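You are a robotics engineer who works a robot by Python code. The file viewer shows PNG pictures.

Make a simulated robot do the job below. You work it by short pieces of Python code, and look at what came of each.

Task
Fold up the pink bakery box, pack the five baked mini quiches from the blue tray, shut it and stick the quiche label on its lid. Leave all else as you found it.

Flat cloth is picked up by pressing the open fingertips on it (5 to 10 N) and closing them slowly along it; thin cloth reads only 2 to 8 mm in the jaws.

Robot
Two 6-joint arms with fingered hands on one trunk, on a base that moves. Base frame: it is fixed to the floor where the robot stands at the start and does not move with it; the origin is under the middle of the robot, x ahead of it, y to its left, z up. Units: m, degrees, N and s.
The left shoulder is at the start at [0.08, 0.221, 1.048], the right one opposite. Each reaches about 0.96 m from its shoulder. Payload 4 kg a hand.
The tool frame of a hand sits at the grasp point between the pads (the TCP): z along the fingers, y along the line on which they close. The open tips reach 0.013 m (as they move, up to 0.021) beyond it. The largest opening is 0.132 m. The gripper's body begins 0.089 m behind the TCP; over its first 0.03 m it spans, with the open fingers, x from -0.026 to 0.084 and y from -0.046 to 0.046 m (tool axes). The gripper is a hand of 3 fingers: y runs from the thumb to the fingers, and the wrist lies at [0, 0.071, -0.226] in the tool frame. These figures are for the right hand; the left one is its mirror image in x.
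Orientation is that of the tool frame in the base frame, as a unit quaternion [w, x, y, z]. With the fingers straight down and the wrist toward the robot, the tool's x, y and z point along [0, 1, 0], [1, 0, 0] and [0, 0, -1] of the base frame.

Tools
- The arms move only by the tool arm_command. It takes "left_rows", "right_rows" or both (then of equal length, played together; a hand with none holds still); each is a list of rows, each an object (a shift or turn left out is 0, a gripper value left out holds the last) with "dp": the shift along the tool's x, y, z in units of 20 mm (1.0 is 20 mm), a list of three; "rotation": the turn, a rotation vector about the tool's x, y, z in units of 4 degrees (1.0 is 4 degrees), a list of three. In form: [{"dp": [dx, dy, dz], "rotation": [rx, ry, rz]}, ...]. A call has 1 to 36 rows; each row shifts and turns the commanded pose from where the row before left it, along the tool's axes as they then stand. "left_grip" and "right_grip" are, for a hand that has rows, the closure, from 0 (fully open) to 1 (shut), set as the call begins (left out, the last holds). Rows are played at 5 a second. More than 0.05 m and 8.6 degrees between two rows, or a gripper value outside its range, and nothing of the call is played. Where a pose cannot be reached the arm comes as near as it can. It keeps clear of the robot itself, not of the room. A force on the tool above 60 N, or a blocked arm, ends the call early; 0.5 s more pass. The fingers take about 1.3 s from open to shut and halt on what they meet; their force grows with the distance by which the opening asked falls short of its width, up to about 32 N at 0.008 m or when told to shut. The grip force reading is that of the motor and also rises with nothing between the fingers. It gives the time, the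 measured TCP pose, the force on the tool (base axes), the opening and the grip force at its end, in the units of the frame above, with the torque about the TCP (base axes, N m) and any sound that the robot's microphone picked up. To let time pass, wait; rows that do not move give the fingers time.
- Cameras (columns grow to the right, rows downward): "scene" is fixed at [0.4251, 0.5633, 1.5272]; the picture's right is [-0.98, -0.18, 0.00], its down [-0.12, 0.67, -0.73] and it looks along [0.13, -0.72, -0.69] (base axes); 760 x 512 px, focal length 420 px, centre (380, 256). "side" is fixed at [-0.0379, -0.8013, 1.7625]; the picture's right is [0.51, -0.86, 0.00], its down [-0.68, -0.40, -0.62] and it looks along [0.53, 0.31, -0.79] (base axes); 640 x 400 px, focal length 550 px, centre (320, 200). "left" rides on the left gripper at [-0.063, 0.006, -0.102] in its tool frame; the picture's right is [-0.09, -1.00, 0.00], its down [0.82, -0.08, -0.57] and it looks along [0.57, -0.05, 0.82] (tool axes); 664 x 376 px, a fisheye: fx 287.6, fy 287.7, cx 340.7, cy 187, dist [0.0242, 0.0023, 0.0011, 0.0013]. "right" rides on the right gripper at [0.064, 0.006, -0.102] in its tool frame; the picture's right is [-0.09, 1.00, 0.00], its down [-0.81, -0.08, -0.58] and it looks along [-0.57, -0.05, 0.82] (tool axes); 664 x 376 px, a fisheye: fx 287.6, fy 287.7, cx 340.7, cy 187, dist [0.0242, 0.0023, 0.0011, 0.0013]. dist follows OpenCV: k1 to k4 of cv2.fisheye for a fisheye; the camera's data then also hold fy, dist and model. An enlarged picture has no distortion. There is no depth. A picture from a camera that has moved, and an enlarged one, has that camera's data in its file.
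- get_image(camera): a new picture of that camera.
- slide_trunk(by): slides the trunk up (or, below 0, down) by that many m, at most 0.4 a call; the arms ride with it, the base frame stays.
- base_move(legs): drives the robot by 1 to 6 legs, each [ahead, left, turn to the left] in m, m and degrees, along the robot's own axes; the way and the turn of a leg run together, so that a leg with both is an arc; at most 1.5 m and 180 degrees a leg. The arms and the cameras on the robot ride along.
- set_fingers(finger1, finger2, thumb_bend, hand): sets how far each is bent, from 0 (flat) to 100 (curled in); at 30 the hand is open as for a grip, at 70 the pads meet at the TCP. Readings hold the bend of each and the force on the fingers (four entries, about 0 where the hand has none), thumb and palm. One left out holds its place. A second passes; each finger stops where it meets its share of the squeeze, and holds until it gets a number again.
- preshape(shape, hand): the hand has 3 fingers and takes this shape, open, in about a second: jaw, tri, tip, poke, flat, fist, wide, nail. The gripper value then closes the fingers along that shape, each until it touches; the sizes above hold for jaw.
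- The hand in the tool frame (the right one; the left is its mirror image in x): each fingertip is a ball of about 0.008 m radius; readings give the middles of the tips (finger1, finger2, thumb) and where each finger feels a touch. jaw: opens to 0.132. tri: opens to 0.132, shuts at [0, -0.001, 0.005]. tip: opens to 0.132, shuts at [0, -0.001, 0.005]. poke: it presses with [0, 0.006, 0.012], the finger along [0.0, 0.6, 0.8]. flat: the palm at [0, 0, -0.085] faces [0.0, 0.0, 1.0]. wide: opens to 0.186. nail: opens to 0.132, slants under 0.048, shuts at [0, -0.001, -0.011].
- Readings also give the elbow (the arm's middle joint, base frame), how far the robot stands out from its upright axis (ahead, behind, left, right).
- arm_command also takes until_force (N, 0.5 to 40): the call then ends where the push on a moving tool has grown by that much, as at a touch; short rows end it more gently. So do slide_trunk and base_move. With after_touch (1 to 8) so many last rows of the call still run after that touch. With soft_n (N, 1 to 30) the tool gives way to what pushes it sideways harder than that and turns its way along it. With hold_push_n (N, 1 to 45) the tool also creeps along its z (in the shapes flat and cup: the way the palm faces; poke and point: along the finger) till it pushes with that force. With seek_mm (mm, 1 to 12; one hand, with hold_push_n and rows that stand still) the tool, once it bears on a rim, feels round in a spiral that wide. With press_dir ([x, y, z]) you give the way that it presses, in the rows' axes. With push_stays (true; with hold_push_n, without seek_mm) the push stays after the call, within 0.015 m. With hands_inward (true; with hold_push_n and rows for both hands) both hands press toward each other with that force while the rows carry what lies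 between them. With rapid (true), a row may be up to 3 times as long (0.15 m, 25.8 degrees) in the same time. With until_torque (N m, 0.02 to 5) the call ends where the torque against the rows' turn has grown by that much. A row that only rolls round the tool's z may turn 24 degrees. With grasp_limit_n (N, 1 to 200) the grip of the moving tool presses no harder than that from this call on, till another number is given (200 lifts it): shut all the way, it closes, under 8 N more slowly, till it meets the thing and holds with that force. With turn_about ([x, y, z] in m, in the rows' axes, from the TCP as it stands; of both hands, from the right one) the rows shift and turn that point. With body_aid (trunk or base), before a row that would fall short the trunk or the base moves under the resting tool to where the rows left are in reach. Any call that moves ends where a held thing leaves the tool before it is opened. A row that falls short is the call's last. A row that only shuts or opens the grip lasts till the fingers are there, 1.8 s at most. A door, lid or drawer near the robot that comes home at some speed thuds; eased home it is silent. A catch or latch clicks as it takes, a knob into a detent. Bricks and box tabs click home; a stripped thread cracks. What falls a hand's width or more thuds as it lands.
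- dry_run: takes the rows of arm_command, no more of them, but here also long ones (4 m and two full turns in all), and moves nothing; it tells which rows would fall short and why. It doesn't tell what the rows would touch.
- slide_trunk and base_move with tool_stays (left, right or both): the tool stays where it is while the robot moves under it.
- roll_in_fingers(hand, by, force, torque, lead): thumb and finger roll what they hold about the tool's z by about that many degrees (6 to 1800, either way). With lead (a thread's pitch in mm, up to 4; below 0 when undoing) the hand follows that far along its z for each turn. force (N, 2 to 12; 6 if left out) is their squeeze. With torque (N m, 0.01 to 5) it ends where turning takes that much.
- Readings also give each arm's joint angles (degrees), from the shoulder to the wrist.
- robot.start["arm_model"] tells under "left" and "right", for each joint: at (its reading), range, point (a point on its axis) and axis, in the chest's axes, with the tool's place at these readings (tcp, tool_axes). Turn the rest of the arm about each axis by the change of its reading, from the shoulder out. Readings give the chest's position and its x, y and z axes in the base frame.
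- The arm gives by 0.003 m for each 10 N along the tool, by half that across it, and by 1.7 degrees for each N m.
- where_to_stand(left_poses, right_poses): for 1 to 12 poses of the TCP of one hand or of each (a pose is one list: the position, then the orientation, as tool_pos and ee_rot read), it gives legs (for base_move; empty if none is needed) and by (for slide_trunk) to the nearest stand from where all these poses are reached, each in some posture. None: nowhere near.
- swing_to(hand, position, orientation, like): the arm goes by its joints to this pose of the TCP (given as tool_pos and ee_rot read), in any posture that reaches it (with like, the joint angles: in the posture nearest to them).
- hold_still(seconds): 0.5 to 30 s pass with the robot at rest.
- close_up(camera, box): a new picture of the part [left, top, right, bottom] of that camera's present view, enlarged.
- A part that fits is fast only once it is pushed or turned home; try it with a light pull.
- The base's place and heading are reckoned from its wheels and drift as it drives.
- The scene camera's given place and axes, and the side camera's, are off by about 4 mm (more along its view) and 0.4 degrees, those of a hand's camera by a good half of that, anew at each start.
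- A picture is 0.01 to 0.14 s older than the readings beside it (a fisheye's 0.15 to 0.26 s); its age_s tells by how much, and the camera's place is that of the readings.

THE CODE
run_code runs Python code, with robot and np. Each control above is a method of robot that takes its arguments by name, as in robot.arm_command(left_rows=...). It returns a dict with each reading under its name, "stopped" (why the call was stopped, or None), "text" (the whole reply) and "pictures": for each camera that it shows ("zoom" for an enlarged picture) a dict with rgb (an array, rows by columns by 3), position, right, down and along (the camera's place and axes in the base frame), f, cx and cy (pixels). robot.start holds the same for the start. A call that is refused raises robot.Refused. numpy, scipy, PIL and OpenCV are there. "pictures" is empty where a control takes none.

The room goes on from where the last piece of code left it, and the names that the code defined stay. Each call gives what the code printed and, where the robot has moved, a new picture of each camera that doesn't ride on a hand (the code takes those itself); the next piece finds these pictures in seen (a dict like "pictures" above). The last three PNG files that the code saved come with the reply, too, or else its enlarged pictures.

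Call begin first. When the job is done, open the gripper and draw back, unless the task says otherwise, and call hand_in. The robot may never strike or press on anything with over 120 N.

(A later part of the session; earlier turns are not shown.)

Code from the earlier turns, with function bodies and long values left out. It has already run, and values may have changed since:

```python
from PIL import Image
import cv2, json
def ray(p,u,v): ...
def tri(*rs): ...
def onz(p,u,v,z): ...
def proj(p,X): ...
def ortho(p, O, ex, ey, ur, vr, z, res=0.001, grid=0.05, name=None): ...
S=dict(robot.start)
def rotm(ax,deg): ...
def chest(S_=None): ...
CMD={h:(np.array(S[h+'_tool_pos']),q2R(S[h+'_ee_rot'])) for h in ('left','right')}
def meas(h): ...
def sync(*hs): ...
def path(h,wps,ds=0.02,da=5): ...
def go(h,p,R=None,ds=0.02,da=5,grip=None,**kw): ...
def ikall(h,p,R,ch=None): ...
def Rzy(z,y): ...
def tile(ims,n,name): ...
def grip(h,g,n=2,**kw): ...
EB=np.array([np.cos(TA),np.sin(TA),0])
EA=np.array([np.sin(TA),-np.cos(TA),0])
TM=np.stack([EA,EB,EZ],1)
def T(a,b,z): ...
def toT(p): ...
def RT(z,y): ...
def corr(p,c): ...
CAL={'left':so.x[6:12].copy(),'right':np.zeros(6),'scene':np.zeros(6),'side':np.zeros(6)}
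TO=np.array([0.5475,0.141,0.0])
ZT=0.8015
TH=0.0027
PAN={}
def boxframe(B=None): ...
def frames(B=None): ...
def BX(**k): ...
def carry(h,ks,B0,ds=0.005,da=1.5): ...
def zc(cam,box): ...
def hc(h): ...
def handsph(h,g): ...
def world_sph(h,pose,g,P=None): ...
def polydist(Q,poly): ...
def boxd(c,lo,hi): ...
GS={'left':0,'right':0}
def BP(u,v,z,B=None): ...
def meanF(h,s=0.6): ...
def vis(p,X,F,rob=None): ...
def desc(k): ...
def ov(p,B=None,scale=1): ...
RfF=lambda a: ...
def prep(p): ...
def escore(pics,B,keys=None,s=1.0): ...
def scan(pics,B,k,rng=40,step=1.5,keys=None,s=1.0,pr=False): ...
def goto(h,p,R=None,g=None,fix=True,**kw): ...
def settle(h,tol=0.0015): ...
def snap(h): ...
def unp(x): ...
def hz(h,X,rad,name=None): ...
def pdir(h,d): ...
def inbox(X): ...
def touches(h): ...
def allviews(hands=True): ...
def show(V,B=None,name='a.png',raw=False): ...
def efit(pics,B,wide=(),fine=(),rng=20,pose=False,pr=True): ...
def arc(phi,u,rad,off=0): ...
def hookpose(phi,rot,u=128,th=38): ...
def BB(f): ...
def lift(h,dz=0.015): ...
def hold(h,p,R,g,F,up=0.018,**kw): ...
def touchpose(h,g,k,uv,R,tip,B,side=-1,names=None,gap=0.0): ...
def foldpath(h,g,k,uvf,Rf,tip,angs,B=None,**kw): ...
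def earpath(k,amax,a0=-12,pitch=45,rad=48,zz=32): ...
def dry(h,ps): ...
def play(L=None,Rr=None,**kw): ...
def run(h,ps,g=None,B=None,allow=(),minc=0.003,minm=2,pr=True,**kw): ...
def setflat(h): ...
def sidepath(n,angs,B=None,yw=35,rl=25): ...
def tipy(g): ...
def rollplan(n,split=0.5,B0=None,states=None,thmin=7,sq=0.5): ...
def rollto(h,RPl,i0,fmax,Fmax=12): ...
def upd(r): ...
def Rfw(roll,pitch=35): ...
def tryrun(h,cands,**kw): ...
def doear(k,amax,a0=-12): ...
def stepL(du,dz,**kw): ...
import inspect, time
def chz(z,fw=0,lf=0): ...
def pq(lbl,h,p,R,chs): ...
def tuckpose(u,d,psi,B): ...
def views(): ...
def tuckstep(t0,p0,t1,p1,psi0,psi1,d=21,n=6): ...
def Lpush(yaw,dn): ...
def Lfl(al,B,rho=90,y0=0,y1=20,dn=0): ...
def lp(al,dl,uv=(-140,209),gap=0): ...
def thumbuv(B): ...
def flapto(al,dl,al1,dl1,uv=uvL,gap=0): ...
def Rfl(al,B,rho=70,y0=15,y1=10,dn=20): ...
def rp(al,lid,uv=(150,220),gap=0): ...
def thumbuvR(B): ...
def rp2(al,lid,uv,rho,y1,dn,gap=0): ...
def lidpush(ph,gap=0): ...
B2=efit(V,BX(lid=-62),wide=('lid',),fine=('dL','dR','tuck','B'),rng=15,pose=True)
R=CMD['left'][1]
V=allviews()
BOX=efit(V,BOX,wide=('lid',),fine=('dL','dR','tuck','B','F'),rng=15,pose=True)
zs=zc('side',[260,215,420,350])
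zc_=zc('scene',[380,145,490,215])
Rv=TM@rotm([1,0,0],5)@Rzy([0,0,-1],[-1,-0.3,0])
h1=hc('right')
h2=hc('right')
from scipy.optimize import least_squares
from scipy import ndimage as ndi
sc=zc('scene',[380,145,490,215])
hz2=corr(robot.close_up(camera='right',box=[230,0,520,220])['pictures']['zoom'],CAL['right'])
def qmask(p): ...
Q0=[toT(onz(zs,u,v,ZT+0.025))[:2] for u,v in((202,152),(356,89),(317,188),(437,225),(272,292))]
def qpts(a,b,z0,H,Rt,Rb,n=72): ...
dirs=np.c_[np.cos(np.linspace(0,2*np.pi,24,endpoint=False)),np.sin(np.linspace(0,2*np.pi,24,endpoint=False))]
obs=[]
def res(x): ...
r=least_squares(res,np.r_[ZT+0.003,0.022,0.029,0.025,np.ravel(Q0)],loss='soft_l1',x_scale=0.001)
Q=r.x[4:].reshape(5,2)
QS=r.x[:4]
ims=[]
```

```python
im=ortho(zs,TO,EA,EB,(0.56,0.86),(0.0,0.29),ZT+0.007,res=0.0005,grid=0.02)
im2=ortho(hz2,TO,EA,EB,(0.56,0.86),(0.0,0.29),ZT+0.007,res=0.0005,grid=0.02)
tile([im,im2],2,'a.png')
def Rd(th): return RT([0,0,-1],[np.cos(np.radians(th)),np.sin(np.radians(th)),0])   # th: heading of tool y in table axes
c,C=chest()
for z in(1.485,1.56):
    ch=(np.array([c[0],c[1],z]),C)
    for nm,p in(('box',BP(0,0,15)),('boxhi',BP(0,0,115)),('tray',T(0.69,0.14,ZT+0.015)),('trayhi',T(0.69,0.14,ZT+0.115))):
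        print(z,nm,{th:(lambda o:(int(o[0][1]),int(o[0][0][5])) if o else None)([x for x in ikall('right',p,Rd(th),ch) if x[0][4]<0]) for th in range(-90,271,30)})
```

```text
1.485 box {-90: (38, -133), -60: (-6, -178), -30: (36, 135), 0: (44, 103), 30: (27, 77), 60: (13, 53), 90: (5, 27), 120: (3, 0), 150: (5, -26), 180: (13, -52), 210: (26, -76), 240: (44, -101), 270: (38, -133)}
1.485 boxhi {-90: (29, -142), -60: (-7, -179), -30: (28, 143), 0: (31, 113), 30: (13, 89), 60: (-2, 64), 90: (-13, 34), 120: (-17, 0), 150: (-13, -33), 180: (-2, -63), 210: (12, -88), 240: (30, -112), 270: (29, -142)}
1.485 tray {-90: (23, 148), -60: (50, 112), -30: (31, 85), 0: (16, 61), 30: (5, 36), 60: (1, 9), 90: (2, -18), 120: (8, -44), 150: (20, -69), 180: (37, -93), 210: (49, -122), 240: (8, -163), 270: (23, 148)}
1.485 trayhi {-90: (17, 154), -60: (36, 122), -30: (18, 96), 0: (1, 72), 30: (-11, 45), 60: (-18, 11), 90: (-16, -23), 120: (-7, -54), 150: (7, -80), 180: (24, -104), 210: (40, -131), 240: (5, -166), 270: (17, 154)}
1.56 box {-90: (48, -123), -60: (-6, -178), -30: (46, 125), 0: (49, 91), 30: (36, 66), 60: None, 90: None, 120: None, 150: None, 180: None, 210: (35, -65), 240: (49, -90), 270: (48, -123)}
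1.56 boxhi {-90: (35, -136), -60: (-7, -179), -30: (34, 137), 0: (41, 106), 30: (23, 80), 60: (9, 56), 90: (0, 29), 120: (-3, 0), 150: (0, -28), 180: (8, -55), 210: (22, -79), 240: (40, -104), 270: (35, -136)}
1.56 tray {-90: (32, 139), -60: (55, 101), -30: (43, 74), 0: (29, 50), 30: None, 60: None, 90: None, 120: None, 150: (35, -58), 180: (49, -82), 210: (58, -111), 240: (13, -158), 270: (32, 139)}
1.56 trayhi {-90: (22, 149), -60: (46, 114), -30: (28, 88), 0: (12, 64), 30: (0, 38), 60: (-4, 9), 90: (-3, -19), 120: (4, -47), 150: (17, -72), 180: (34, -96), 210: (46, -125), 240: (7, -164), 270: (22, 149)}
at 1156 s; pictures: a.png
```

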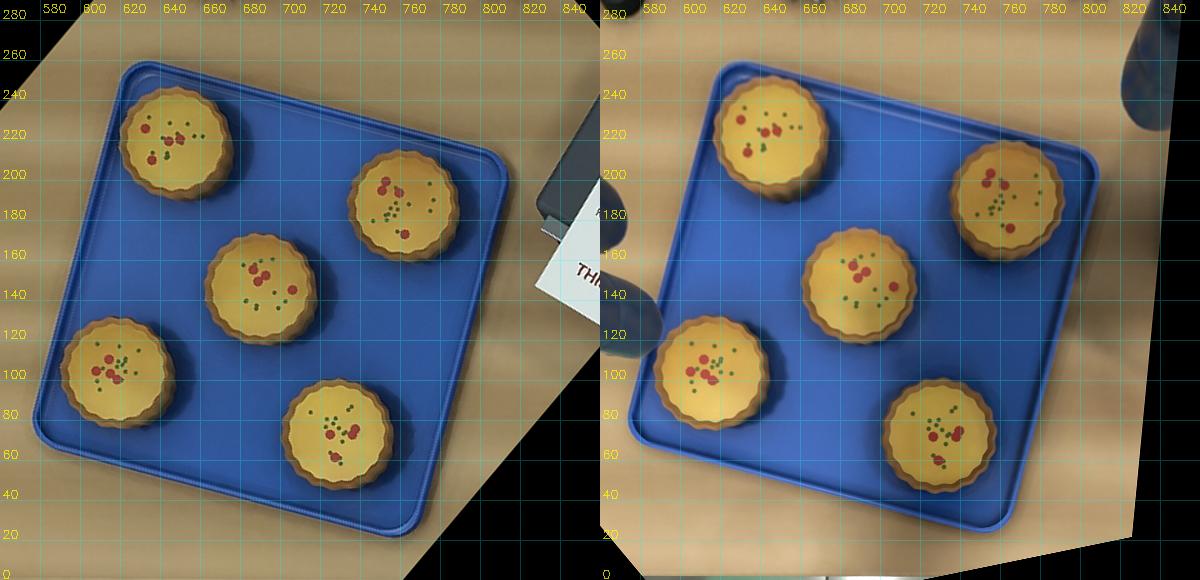

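```python
from scipy.optimize import minimize
n_,c_,r_=handsph('right',0.56); m=c_[:,2]>-0.09; cs,rs=c_[m]*1000,r_[m]*1000
RQ,HQ=27.3,16.5; ZB=TH/2*1000      # box floor top in box frame
def hpts(u,v,th):
    R=Rzy([0,0,-1],[np.cos(np.radians(th)),np.sin(np.radians(th)),0]); return cs@R.T+np.array([u,v,ZB+11+4.5])-R[:,1]*1.0
def cons(x):
    x=x.reshape(5,3); out=[]
    for k,(u,v,th) in enumerate(x):
        P=hpts(u,v,th); dz=np.maximum(P[:,2]-75,0)
        du=100.2-np.abs(P[:,0]); dv=75+0.04*np.minimum(P[:,2],75)-np.abs(P[:,1])
        for d in(du,dv): out.append((np.where(dz>0,np.hypot(np.maximum(d,0),dz),d)-rs).min())
        out+=[100.2-abs(u)-RQ-4,75-abs(v)-RQ-4]
        for j in range(k):
            dr=np.hypot(P[:,0]-x[j,0],P[:,1]-x[j,1])-RQ; dzz=P[:,2]-(ZB+HQ)
            out.append((np.where((dr>0)&(dzz>0),np.hypot(dr,dzz),np.maximum(dr,dzz))-rs).min())
            out.append(np.hypot(u-x[j,0],v-x[j,1])-2*RQ)
    return np.array(out)
rng=np.random.default_rng(0); sols=[]; t0=time.time()
while time.time()-t0<50:
    x0=np.c_[rng.uniform(-65,65,5),rng.uniform(-42,42,5),rng.uniform(175,285,5)].ravel()
    r=minimize(lambda z:-z[-1],np.r_[x0,-30],jac=lambda z:np.r_[np.zeros(15),-1],constraints={'type':'ineq','fun':lambda z:cons(z[:15])-z[-1]},bounds=[(-72,72),(-47,47),(175,285)]*5+[(-50,20)],method='SLSQP',options={'maxiter':60})
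    sols.append((cons(r.x[:15]).min(),r.x[:15].reshape(5,3)))
sols.sort(key=lambda s:-s[0]); print(len(sols))
for s in sols[:6]: print(round(s[0],1),np.round(s[1]).astype(int).tolist())
```

```text
236
2.1 [[67, -9, 270], [-32, 42, 180], [-67, -3, 283], [22, 25, 223], [-9, -41, 193]]
1.6 [[67, -9, 274], [-33, 42, 204], [16, 15, 239], [-67, -7, 283], [13, -42, 175]]
0.7 [[-25, -28, 204], [-27, 43, 202], [-68, 6, 263], [68, -10, 249], [16, 9, 281]]
-8.3 [[-58, 27, 236], [61, -19, 271], [9, 35, 216], [-47, -19, 221], [-8, -43, 202]]
-8.8 [[50, 38, 217], [-35, 32, 227], [49, -12, 219], [-2, 0, 229], [-71, 3, 255]]
-11.2 [[-26, 47, 212], [5, 16, 208], [5, -28, 231], [-40, -13, 242], [50, 16, 242]]
at 1156 s; pictures: none, as the robot has not moved
```

```python
n_,c_,r_=handsph('right',0.575); m=c_[:,2]>-0.09; cs,rs=c_[m]*1000,r_[m]*1000
def cons(x):
    x=x.reshape(-1,3); out=[]
    for k,(u,v,th) in enumerate(x):
        P=hpts(u,v,th); dz=np.maximum(P[:,2]-75,0)
        du=100.2-np.abs(P[:,0]); dv=75+0.05*np.minimum(P[:,2],75)-np.abs(P[:,1])
        for d in(du,dv): out.append((np.where(dz>0,np.hypot(np.maximum(d,0),dz),d)-rs).min())
        for j in range(k):
            dr=np.hypot(P[:,0]-x[j,0],P[:,1]-x[j,1])-RQ; dzz=P[:,2]-(ZB+HQ)
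            out.append((np.where((dr>0)&(dzz>0),np.hypot(dr,dzz),np.maximum(dr,dzz))-rs).min())
            out.append(np.hypot(u-x[j,0],v-x[j,1])-2*RQ+1)
    return np.array(out)
def search(thr,T_=40,seed=1):
    rng=np.random.default_rng(seed); sols=[]; t0=time.time()
    while time.time()-t0<T_:
        x0=np.c_[rng.uniform(-62,62,5),rng.uniform(-36,42,5),rng.uniform(*thr,5)]
        if rng.random()<0.6:
            base=np.array([[63,-9],[-30,42],[-63,-5],[28,40],[0,-36]],float) if rng.random()<0.5 else np.array([[63,12],[-30,-36],[-63,12],[28,-36],[0,40]],float)
            x0[:,:2]=np.clip(base[rng.permutation(5)]+rng.normal(0,6,(5,2)),[-64,-37],[64,44])
        r=minimize(lambda z:-z[-1],np.r_[x0.ravel(),-30],jac=lambda z:np.r_[np.zeros(15),-1],constraints={'type':'ineq','fun':lambda z:cons(z[:15])-z[-1]},bounds=[(-64,64),(-37,44),thr]*5+[(-50,20)],method='SLSQP',options={'maxiter':60})
        sols.append((cons(r.x[:15]).min(),r.x[:15].reshape(5,3)))
    sols.sort(key=lambda s:-s[0]); print(len(sols))
    for s in sols[:6]: print(round(s[0],1),np.round(s[1]).astype(int).tolist())
    return sols
s1=search((175,285)); s2=search((175,385))
```

```text
162
2.2 [[64, -10, 246], [20, 24, 209], [-32, 44, 202], [-5, -31, 175], [-63, -7, 283]]
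1.7 [[64, -1, 283], [30, 43, 182], [22, -37, 176], [-32, -27, 212], [-37, 31, 217]]
1.7 [[-33, 44, 203], [-64, -10, 285], [44, -21, 221], [40, 34, 213], [-9, -6, 253]]
0.9 [[20, 44, 203], [64, 11, 253], [34, -37, 198], [-13, -10, 270], [-64, 11, 256]]
0.9 [[36, 44, 203], [-63, 9, 270], [-33, -37, 183], [10, -4, 285], [64, -11, 246]]
0.6 [[64, -12, 244], [-34, 44, 204], [40, 36, 212], [-44, -18, 228], [10, -9, 278]]
205
2.2 [[-37, 37, 331], [13, -37, 183], [32, 44, 338], [-40, -18, 224], [64, -10, 266]]
2.2 [[32, 44, 338], [-64, -9, 257], [-21, 26, 318], [10, -26, 206], [63, -9, 260]]
1.8 [[-8, -37, 179], [-64, -10, 263], [41, -11, 270], [-37, 39, 332], [32, 44, 339]]
-0.2 [[-28, -37, 375], [64, 16, 243], [19, -13, 270], [-7, 36, 382], [-56, 15, 245]]
-1.0 [[-64, 13, 254], [-3, 44, 337], [48, 29, 223], [-18, -13, 290], [42, -23, 318]]
-1.9 [[42, 32, 319], [64, -15, 241], [-40, -10, 217], [-34, 44, 351], [12, -11, 279]]
at 1156 s; pictures: none, as the robot has not moved
```

```python
LAY=s1[1][1].copy(); print(np.round(LAY,1))
for z,fw,lf in((1.485,0,0),(1.52,0,0),(1.50,0,0.08),(1.52,0,0.12),(1.53,0.02,0.1)):
    ch=chz(z,fw,lf); out=[]
    for u,v,th in LAY:
        out.append([(lambda o:int(o[0][1]) if o else None)([x for x in ikall('right',BP(u,v,zz),Rd(th),ch) if x[0][4]<0]) for zz in(16,110)])
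    for q in Q:
        out.append([(lambda o:int(o[0][1]) if o else None)([x for x in ikall('right',T(*q,ZT+zz),Rd(211),ch) if x[0][4]<0]) for zz in(0.018,0.11)])
    print(z,fw,lf,out)
```

```text
[[ 64.   -1.  282.8]
 [ 30.1  42.8 181.9]
 [ 22.  -37.  175.9]
 [-32.4 -26.8 211.7]
 [-37.1  30.9 217.3]]
1.485 0 0 [[9, 6], [18, 3], [7, -6], [24, 11], [33, 19], [50, 37], [55, 41], [47, 39], [42, 33], [38, 30]]
1.52 0 0 [[11, 7], [26, 8], [13, -1], [30, 15], [36, 24], [55, 42], [54, 46], [52, 42], [47, 36], [41, 33]]
1.5 0 0.08 [[-6, -7], [21, 7], [11, -1], [28, 16], [36, 23], [45, 37], [50, 40], [39, 30], [36, 27], [27, 20]]
1.52 0 0.12 [[1, 0], [26, 12], [17, 3], [33, 21], [41, 28], [42, 33], [44, 38], [37, 27], [32, 25], [23, 16]]
1.53 0.02 0.1 [[-4, -5], [25, 11], [16, 2], [32, 19], [40, 27], [44, 35], [49, 39], [38, 29], [37, 25], [24, 17]]
at 1156 s; pictures: none, as the robot has not moved
```

```python
upd(robot.slide_trunk(by=0.04)); sync()
upd(robot.hold_still(seconds=0.6))
l1=zc('side',[375,295,505,400]); l2=zc('scene',[420,110,490,165]); l3=corr(robot.close_up(camera='right',box=[60,20,250,240])['pictures']['zoom'],CAL['right'])
for i,l in enumerate((l1,l2,l3)): Image.fromarray(l['rgb']).save('l%d.png'%i); print(l['rgb'].shape)
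```

```text
(400, 640, 3)
(512, 760, 3)
(664, 664, 3)
at 1160 s; pictures: scene, side, l0.png, l1.png, l2.png
```

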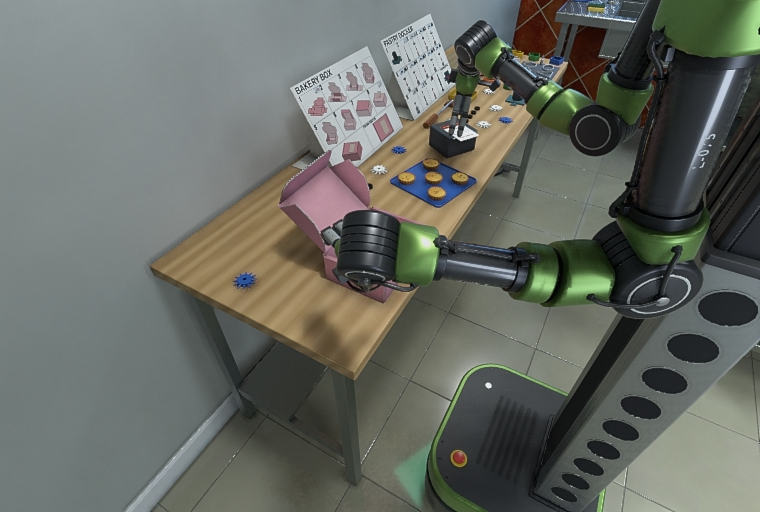

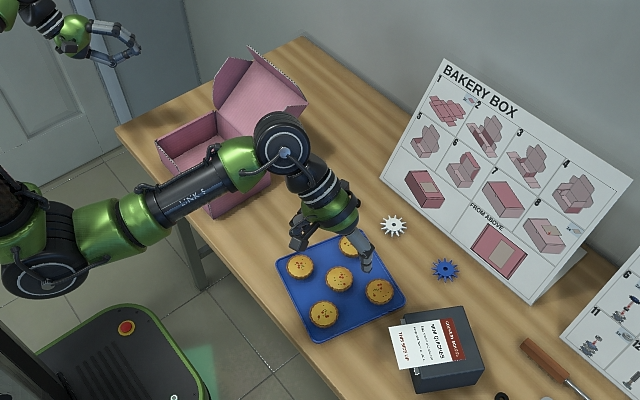

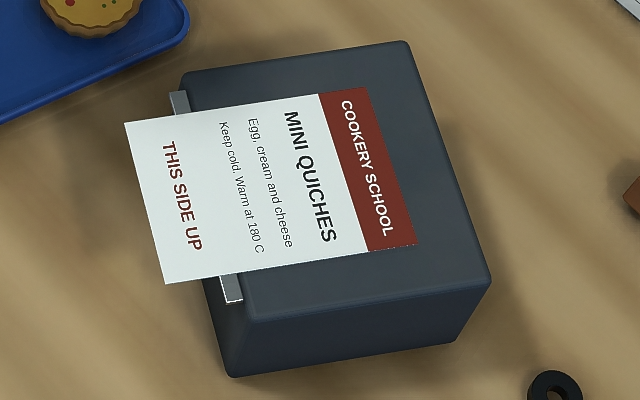

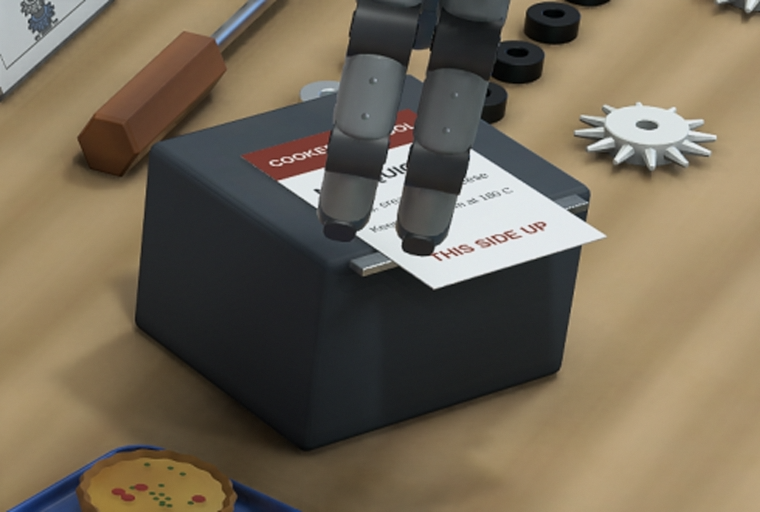

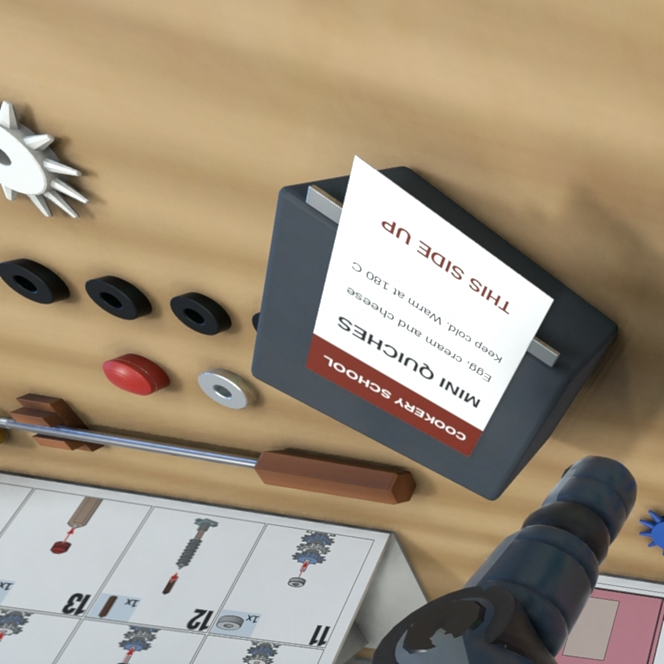

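```python
def t3(*o):
    X,e=tri(*[ray(p,u,v) for p,u,v in o]); return toT(X),e
LC={'BL':t3((l1,124,123),(l2,434,290),(l3,554,300)),'BR':t3((l1,165,284),(l2,607,237),(l3,355,155)),'TL':t3((l1,367,87),(l2,239,153),(l3,469,458)),'TR':t3((l1,418,245),(l3,305,367)),
 'barL':t3((l1,169,93),(l2,363,268),(l3,559,354)),'barR':t3((l1,227,303),(l2,588,203),(l3,310,185)),
 'dFL':t3((l1,181,74),(l2,330,262)),'dBL':t3((l1,409,41),(l2,150,146),(l3,494,500)),'dFR':t3((l1,246,319),(l3,279,188)),'dBR':t3((l1,491,280),(l3,252,372))}
for k,(x,e) in LC.items(): print(k,np.round(x*1000,1),round(e*1000,1))
d=LC['TL'][0]-LC['BL'][0]; w=LC['BR'][0]-LC['BL'][0]; print(np.linalg.norm(d),np.linalg.norm(w),np.degrees(np.arctan2(d[1],d[0])),np.degrees(np.arctan2(w[1],w[0])))
```

```text
BL [844.7 119.6 875.7] 2.3
BR [910.2  80.4 875.8] 1.9
TL [904.1 217.9 876.4] 2.5
TR [969.6 179.6 873.6] 0.7
barL [847.  146.1 875.3] 2.8
barR [933.1  95.2 874.5] 2.1
dFL [845.8 156.9 876.9] 0.2
dBL [900.5 251.7 872.7] 2.6
dFR [943.7  98.2 873.4] 1.0
dBR [1000.5  191.5  871.3] 0.5
0.11490382615775276 0.07640514533686509 58.84031799098014 -30.89963917516587
at 1160 s; pictures: none, as the robot has not moved
```

```python
LABc=np.mean([LC[k][0] for k in('BL','BR','TL','TR')],0); LH=59.0
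QP=[T(*q,ZT+0.0035) for q in Q]; HELD=[None]
def clear(h,pose,g,B=None,P=None,other=None):
    n,c,r=world_sph(h,pose,g,P); out={}; F=frames(B)
    def put(k,d): i=int(np.argmin(d)); out[k]=(float(d[i]),n[i])
    for k in PAN:
        l=(c-F[k][0])@F[k][1]; put(k,np.hypot(polydist(l[:,:2],PAN[k][3]),l[:,2])-r-TH/2)
    ct=(c-TO)@TM
    put('table',boxd(ct,(0,0,0.70),(2.5,0.6,ZT))-r); put('wall',0.61-ct[:,1]-r)
    put('gear',boxd(ct,(0.055,0.328,0.7),(0.115,0.388,0.815))-r); put('parts',np.minimum(boxd(ct,(0.55,0.28,0.7),(1.5,0.4,0.83)),boxd(ct,(1.0,0.03,0.7),(1.5,0.4,0.83)))-r)
    tt=(ct-[0.693,0.141,ZT])@rotm([0,0,1],-14); e=np.abs(np.abs(tt[:,:2]).max(1)-0.0975)-0.0025
    put('rim',np.hypot(np.maximum(e,0),np.maximum(tt[:,2]-0.0075,0))-r); put('tray',boxd(tt,(-0.1,-0.1,-0.1),(0.1,0.1,0.0035))-r)
    dd=(ct-[LABc[0],LABc[1],0])@rotm([0,0,1],LH-90)
    put('disp',np.minimum(boxd(dd,(-0.059,-0.028,0.7),(0.057,0.085,0.876)),boxd(dd,(-0.052,-0.037,0.871),(0.052,0,0.876)))-r)
    if LABON: put('label',boxd(dd,(-0.038,-0.058,0.8755),(0.038,0.058,0.8765))-r)
    for i,q in enumerate(QP):
        if i!=HELD[0]:
            dr=np.hypot(*(c[:,:2]-q[:2]).T)-0.0273; dz=c[:,2]-q[2]-0.0165
            put('q%d'%i,np.where((dr>0)&(dz>0),np.hypot(dr,dz),np.maximum(dr,dz))-r)
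    lc=np.c_[ct[:,0],(ct[:,1]-0.39)*0.94-(ct[:,2]-ZT)*0.34,(ct[:,1]-0.39)*0.34+(ct[:,2]-ZT)*0.94]; put('card',boxd(lc,(0.55,0,0),(1.5,0.2,0.34))-r)
    if other is not None:
        n2,c2,r2=other; D=np.linalg.norm(c[:,None]-c2,axis=2)-r[:,None]-r2; i,j=np.unravel_index(np.argmin(D),D.shape); out['other']=(float(D[i,j]),n[i]+'/'+n2[j])
    return out
LABON=True
def over(i,th=211,g=0.555):
    R=Rd(th); p=QP[i]-R[:,1]*0.001; p[2]=ZT+0.019
    run('right',path('right',[(p+[0,0,0.09],R)],ds=0.025,da=7),g,pr=False); 
    run('right',path('right',[(p+[0,0,0.03],R)]),g,pr=False); settle('right')
    return p,R
p,R=over(0)
r=run('right',path('right',[(p,R)],ds=0.005),0.555,allow=('rim','tray','q0'),until_force=3); print(r['stopped'],meanF('right'),toT(meas('right')[0]),S['right_width'],S['right_fingertips'])
z=hc('right'); im=z['rgb'].copy()
for u,v in proj(z,qpts(*Q[0],*QS,n=36)): cv2.circle(im,(int(round(u)),int(round(v))),1,(0,255,0),-1)
tile([im,zc('scene',[400,150,480,215])['rgb']],2,'a.png')
```

```text
right worst margin 52.3 end q [   4.   -2.   81.  -37.  -59. -112.] min elbow z 1.148 min wrist z 1.046 min|q5| 59
   n=6 maxdq=1 near: {'table': '6 f1_tip @5', 'rim': '-1 f2_tip @5', 'tray': '3 f1_tip @5', 'q0': '3 f2_tip @4', 'q2': '4 th_2 @5'}
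None (array([-0.4,  0.7,  1.1]), [0.8, 0.0, 0.0, 0.0, 0.0, 0.0]) [0.6233 0.1007 0.8194] 0.0582 [[0.0119, 0.0366, 0.0049], [-0.012, 0.0366, 0.0049], [-0.0003, -0.039, 0.0041]]
at 1169 s; pictures: scene, side, a.png
```

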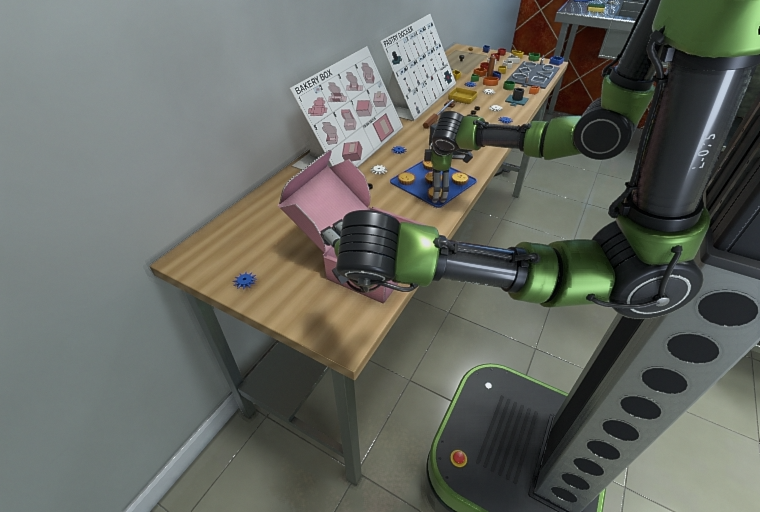

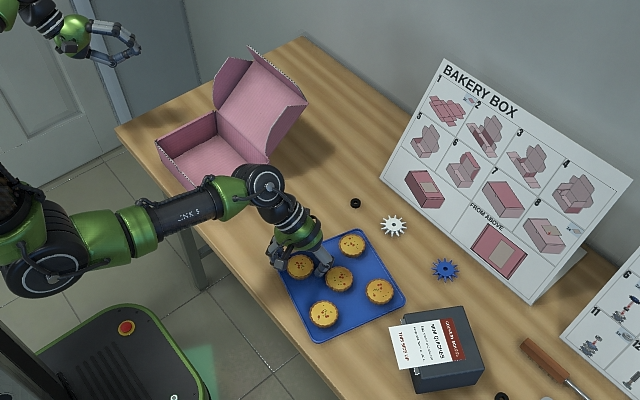

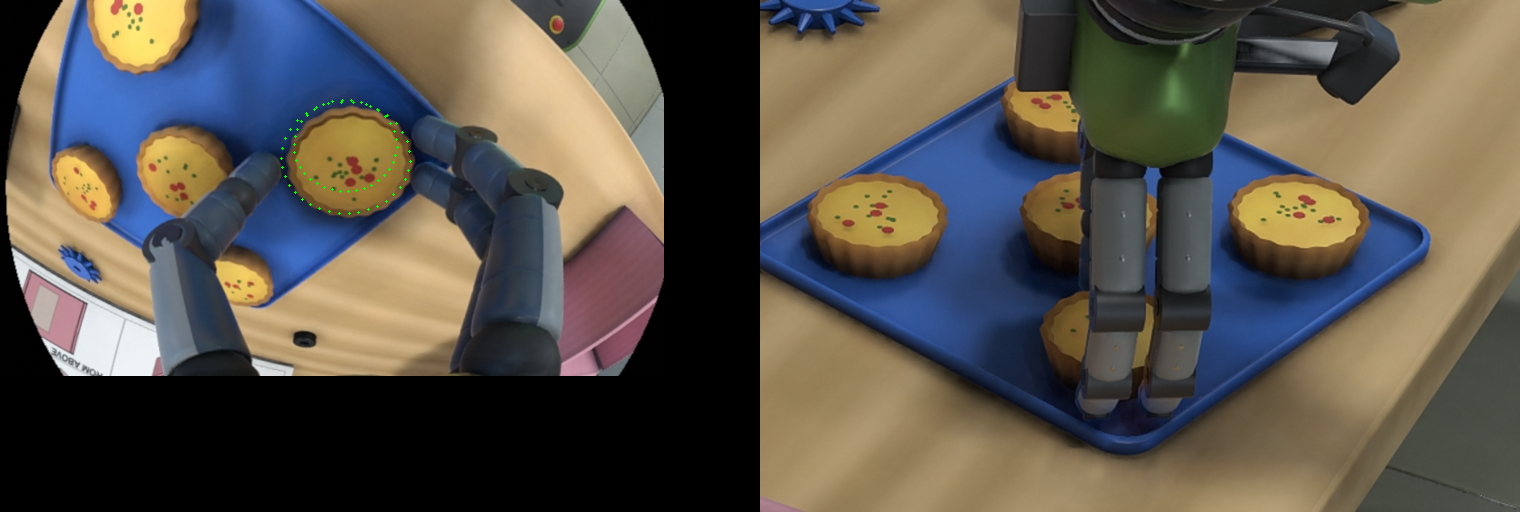

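```python
r=grip('right',1.0,n=8,grasp_limit_n=4); print(r['stopped'],S['right_width'],S['right_finger forces'],S['right_grip_force'],S['right_fingertips'],S['right_touch'])
r=go('right',CMD['right'][0]+[0,0,0.02],ds=0.004); print(r['stopped'],meanF('right',1.0),S['right_width'],S['right_fingertips'],S['right_touch'])
HELD[0]=0; GS['right']=0.63
tile([hc('right')['rgb'],zc('scene',[400,150,480,215])['rgb']],2,'a.png')
```

```text
None 0.0481 [1.8, 2.1, 0.1, 0.1, 3.8, 0.1] 4.0 [[0.0121, 0.0305, 0.0041], [-0.0123, 0.0317, 0.0052], [-0.0005, -0.0316, 0.0045]] [[0.0091, 0.0245, 0.0034], [-0.0094, 0.026, 0.0028], [0.0002, -0.0265, 0.0017]]
None (array([ 0.3, -0.1,  0. ]), [1.8, 1.9, 0.0, 0.1, 3.8, 0.0]) 0.0481 [[0.0121, 0.0305, 0.0041], [-0.0123, 0.0317, 0.0052], [-0.0005, -0.0316, 0.0045]] [[0.0101, 0.025, 0.003], [-0.0101, 0.0259, 0.0024], [-0.0003, -0.0264, 0.0015]]
at 1176 s; pictures: scene, side, a.png
```

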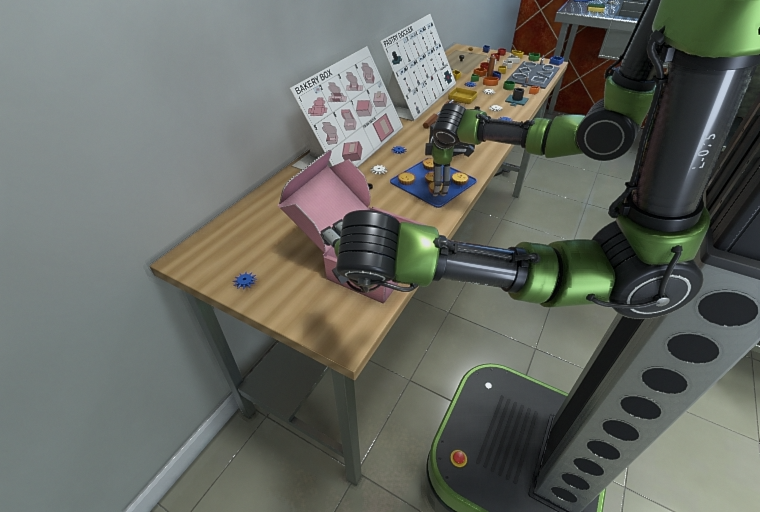

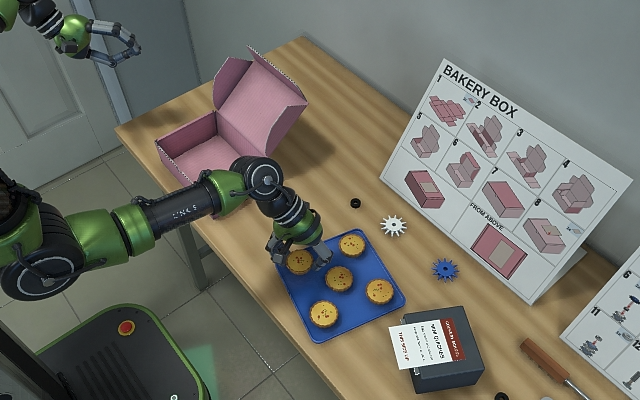

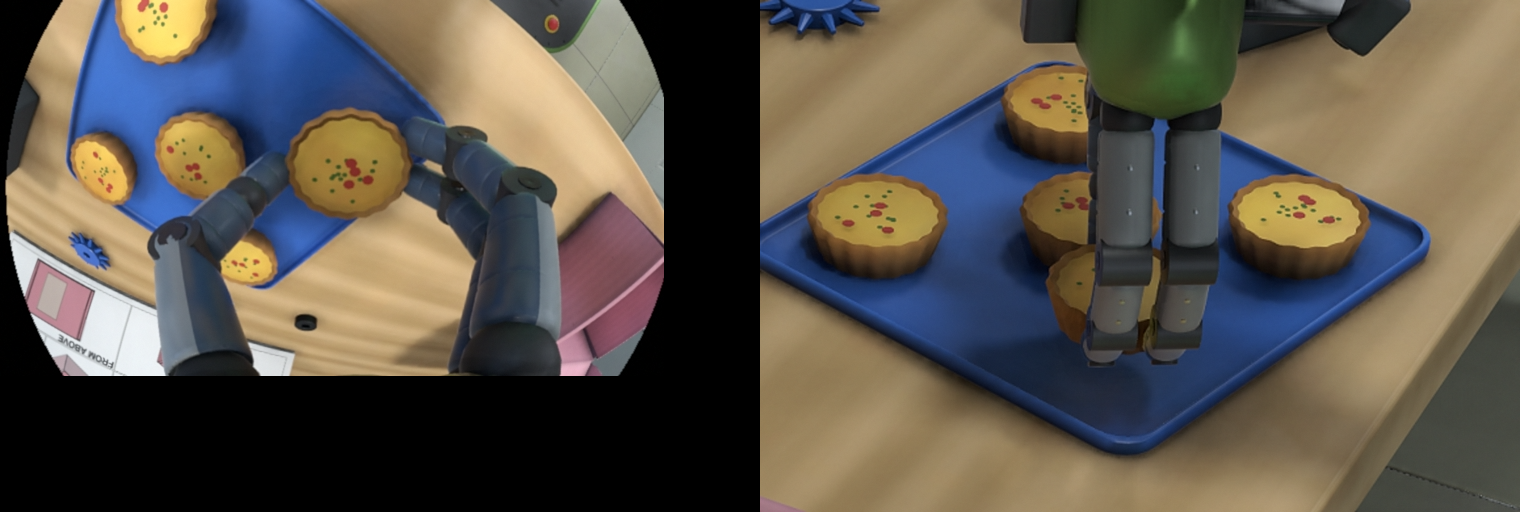

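```python
run('left',path('left',[(T(-0.02,-0.04,ZT+0.12),TM@rotm([0,0,1],-10)@Rzy([0,0.8,-0.6],[0,0.6,0.8]))]),1.0)
def qpose(u,v,th,z,tilt=0):
    R=boxframe()[1]@rotm([1,0,0],tilt)@Rzy([0,0,-1],[np.cos(np.radians(th)),np.sin(np.radians(th)),0]); return BP(u,v,z)-R[:,1]*0.001,R
def carry(u,v,th,tilt=0):
    p,R=CMD['right']; p1=p.copy(); p1[2]=ZT+0.112
    tg=qpose(u,v,th,110,tilt)
    run('right',path('right',[(p1,R),tg],ds=0.02,da=5),None); settle('right')
carry(*LAY[0])
V=allviews(); BOX=efit(V,BOX,wide=('lid',),fine=('dL','dR','tuck','B','F'),rng=10,pose=True); show(V,BOX,'a.png'); print(S['right_width'])
```

```text
left worst margin 20.8 end q [ 51. -31. 116.  12. -78. -63.] min elbow z 1.157 min wrist z 1.113 min|q5| 78
   n=11 maxdq=2 near: {}
Traceback (most recent call last):
  File "code135", line 1, in <module>
    run('left',path('left',[(T(-0.02,-0.04,ZT+0.12),TM@rotm([0,0,1],-10)@Rzy([0,0.8,-0.6],[0,0.6,0.8]))]),1.0)
    ~~~^^^^^^^^^^^^^^^^^^^^^^^^^^^^^^^^^^^^^^^^^^^^^^^^^^^^^^^^^^^^^^^^^^^^^^^^^^^^^^^^^^^^^^^^^^^^^^^^^^^^^^^
  File "code62", line 26, in run
    if d: raise RuntimeError('not played: %s'%d)
          ^^^^^^^^^^^^^^^^^^^^^^^^^^^^^^^^^^^^^^
RuntimeError: not played: ["left hand would fall short: row 4, 5, 6, 7, 8, 9, 10, 11 (row 4: the arm would meet the robot's body; short by 0.004 m and 0.0 degrees; no clear posture reaches the last pose from here; it does with the base 0.1 m ahead and 0.0 to the left; it does with the tool turned by [-7.0, -13.0, 0.0] degrees about the base axes; with body_aid the robot looks for a place from which the rows are in reach)"]
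at 1178 s; pictures: scene, side
```

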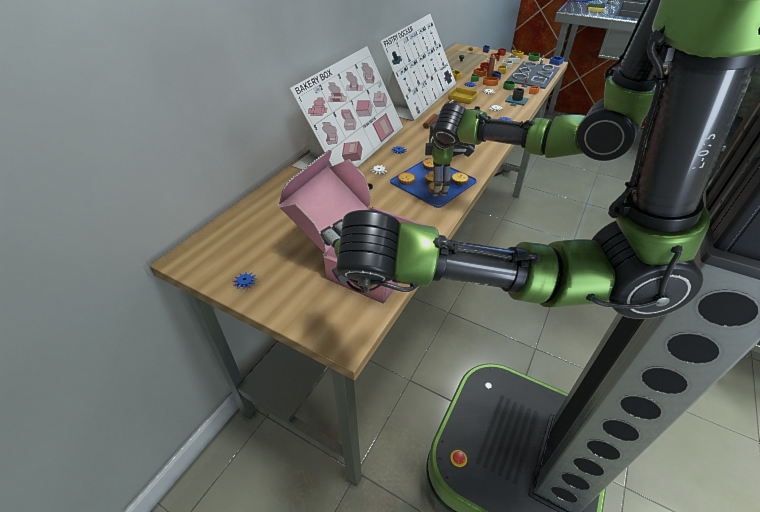

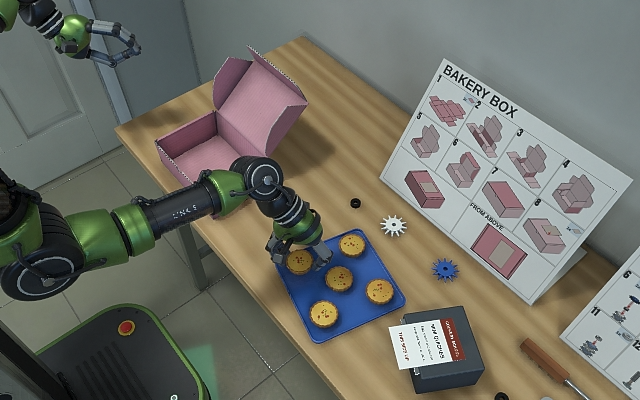

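```python
Rk=TM@rotm([0,0,1],-20)@Rzy([0,0.7,-0.7],[0,0.7,0.7])
tryrun('left',[path('left',[(T(a,b,ZT+0.10),Rk)]) for a,b in((0.0,0.08),(0.02,0.12),(0.04,0.15))],g=1.0)
def qpose(u,v,th,z,tilt=0):
    R=boxframe()[1]@rotm([1,0,0],tilt)@Rzy([0,0,-1],[np.cos(np.radians(th)),np.sin(np.radians(th)),0]); return BP(u,v,z)-R[:,1]*0.001,R
def carry(u,v,th,tilt=0):
    p,R=CMD['right']; p1=p.copy(); p1[2]=ZT+0.112
    tg=qpose(u,v,th,110,tilt)
    run('right',path('right',[(p1,R),tg],ds=0.02,da=5),None); settle('right')
carry(*LAY[0])
V=allviews(); BOX=efit(V,BOX,wide=('lid',),fine=('dL','dR','tuck','B','F'),rng=10,pose=True); show(V,BOX,'a.png'); print(S['right_width'])
```

```text
left worst margin 20.4 end q [ 26. -13. 103.   3. -86. -46.] min elbow z 1.149 min wrist z 1.111 min|q5| 86
   n=9 maxdq=3 near: {}
right worst margin 8.6 end q [ -26.   -2.   96.  -11.  -56. -163.] min elbow z 1.147 min wrist z 1.084 min|q5| 56
   n=19 maxdq=4 near: {}
efit {'a': 295.4, 'b': 116.0, 'yaw': -0.2, 'lid': -48.8, 'dL': 79.3, 'dR': 84.5, 'tuck': 76.8, 'B': 85.9, 'F': 88.7}
0.0481
at 1189 s; pictures: scene, side, a.png
```

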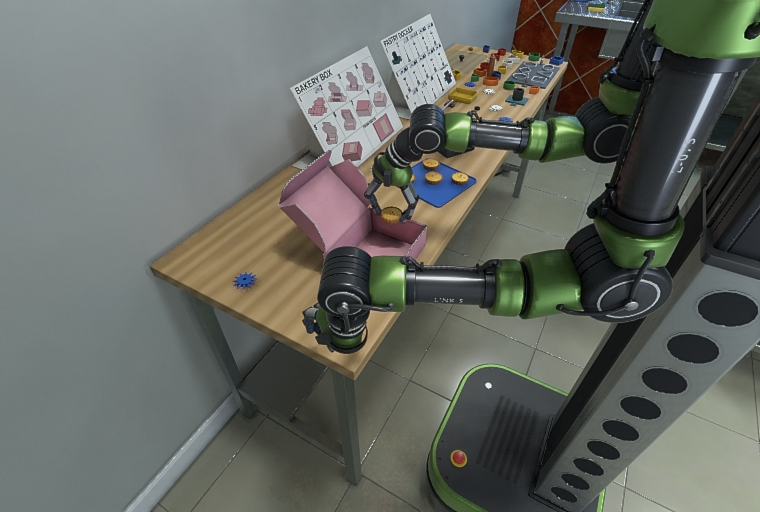

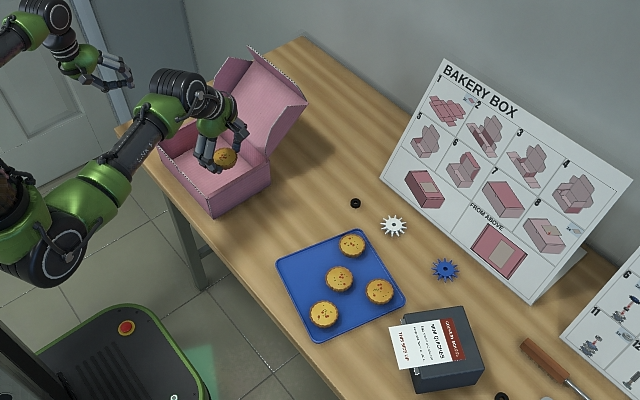

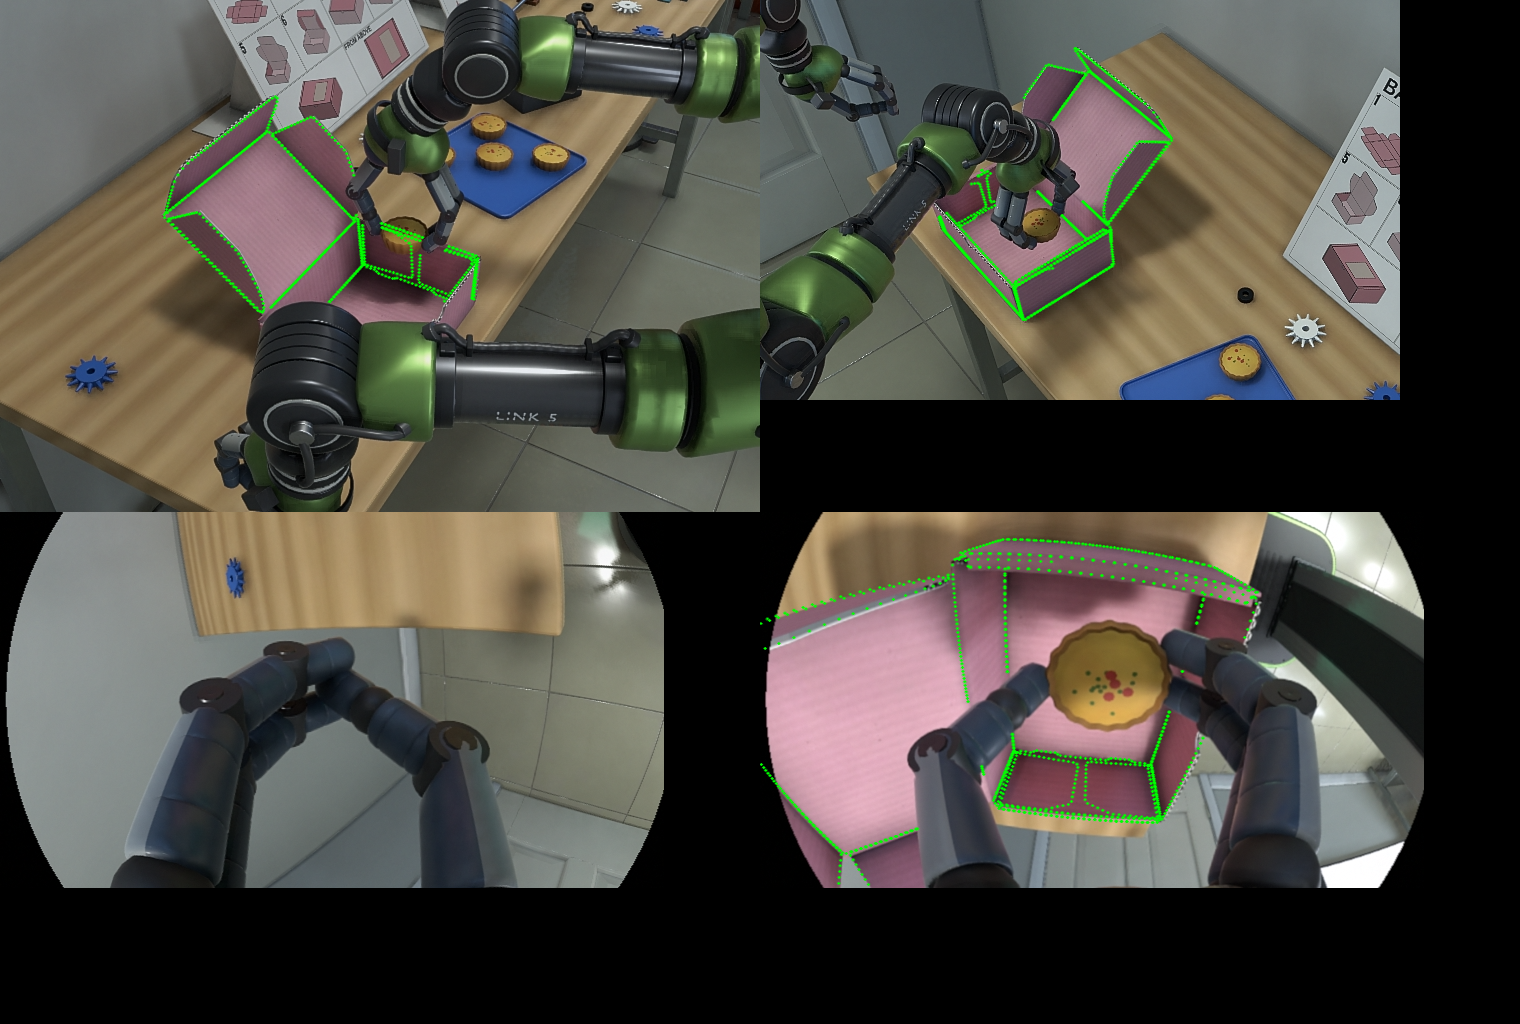

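```python
WALLS=('base','F','B','IR','IL','TR','TL','eFR','eFL','eBR','eBL','table')
def place(i,u,v,th,tilt=0,gopen=0.585):
    wp=[qpose(u,v,th,110,tilt),qpose(u,v,th,75,tilt*0.4),qpose(u,v,th,45),qpose(u,v,th,26)]
    ps=path('right',wp,ds=0.008)
    r=run('right',ps,None,allow=('base','table'),minc=0.001,until_force=2.5)
    if r['stopped']: print('early stop',inbox(meas('right')[0])); return False
    settle('right',0.001)
    r=go('right',qpose(u,v,th,12)[0],ds=0.002,until_force=1.2); print('down',inbox(meas('right')[0]),r['stopped'],S['right_wrist_force'],S['right_width'])
    pz=inbox(meas('right')[0])
    if pz[2]>19.5: return False
    grip('right',gopen,n=4); GS['right']=gopen; print('open',S['right_width'],S['right_finger forces'])
    QP[i]=BP(u,v,TH/2*1000); HELD[0]=None
    sync('right'); p,R=CMD['right']
    play(Rr=path('right',[(p+[0,0,0.012],R)],ds=0.004)+[(p+[0,0,0.012],R)])
    play(Rr=path('right',[qpose(u,v,th,45),qpose(u,v,th,75,tilt*0.4),qpose(u,v,th,112,tilt)],ds=0.012)); settle('right')
    return True
ok=place(0,63,-1,279); print(ok)
upd(robot.hold_still(seconds=0.6)); tile([hc('right')['rgb'],zc('side',[140,90,290,230])['rgb']],2,'a.png')
```

```text
right worst margin 12.7 end q [ -26.    1.   79.  -16.  -43. -155.] min elbow z 1.148 min wrist z 1.054 min|q5| 43
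   n=13 maxdq=2 near: {'base': '12 f1_tip @12', 'F': '11 f2_0 @12', 'eFR': '10 f1_0 @12', 'TR': '7 f1_0 @11', 'IR': '6 f1_0 @12'}
NEW KEY stopped in row 7 (right hand) the force on the tool changed by as much as was asked; the commanded pose now lies on the row's line, as far along as the tool got
down [61.6 -0.3 15.3] stopped in row 7 (right hand): the force on the tool changed by as much as was asked; the commanded pose now lies on the row's line, as far along as the tool got [-0.4, -0.4, -1.0] 0.0479
open 0.0542 [0.1, 0.1, 0.0, 0.1, 0.1, 0.0]
True
at 1203 s; pictures: scene, side, a.png
```

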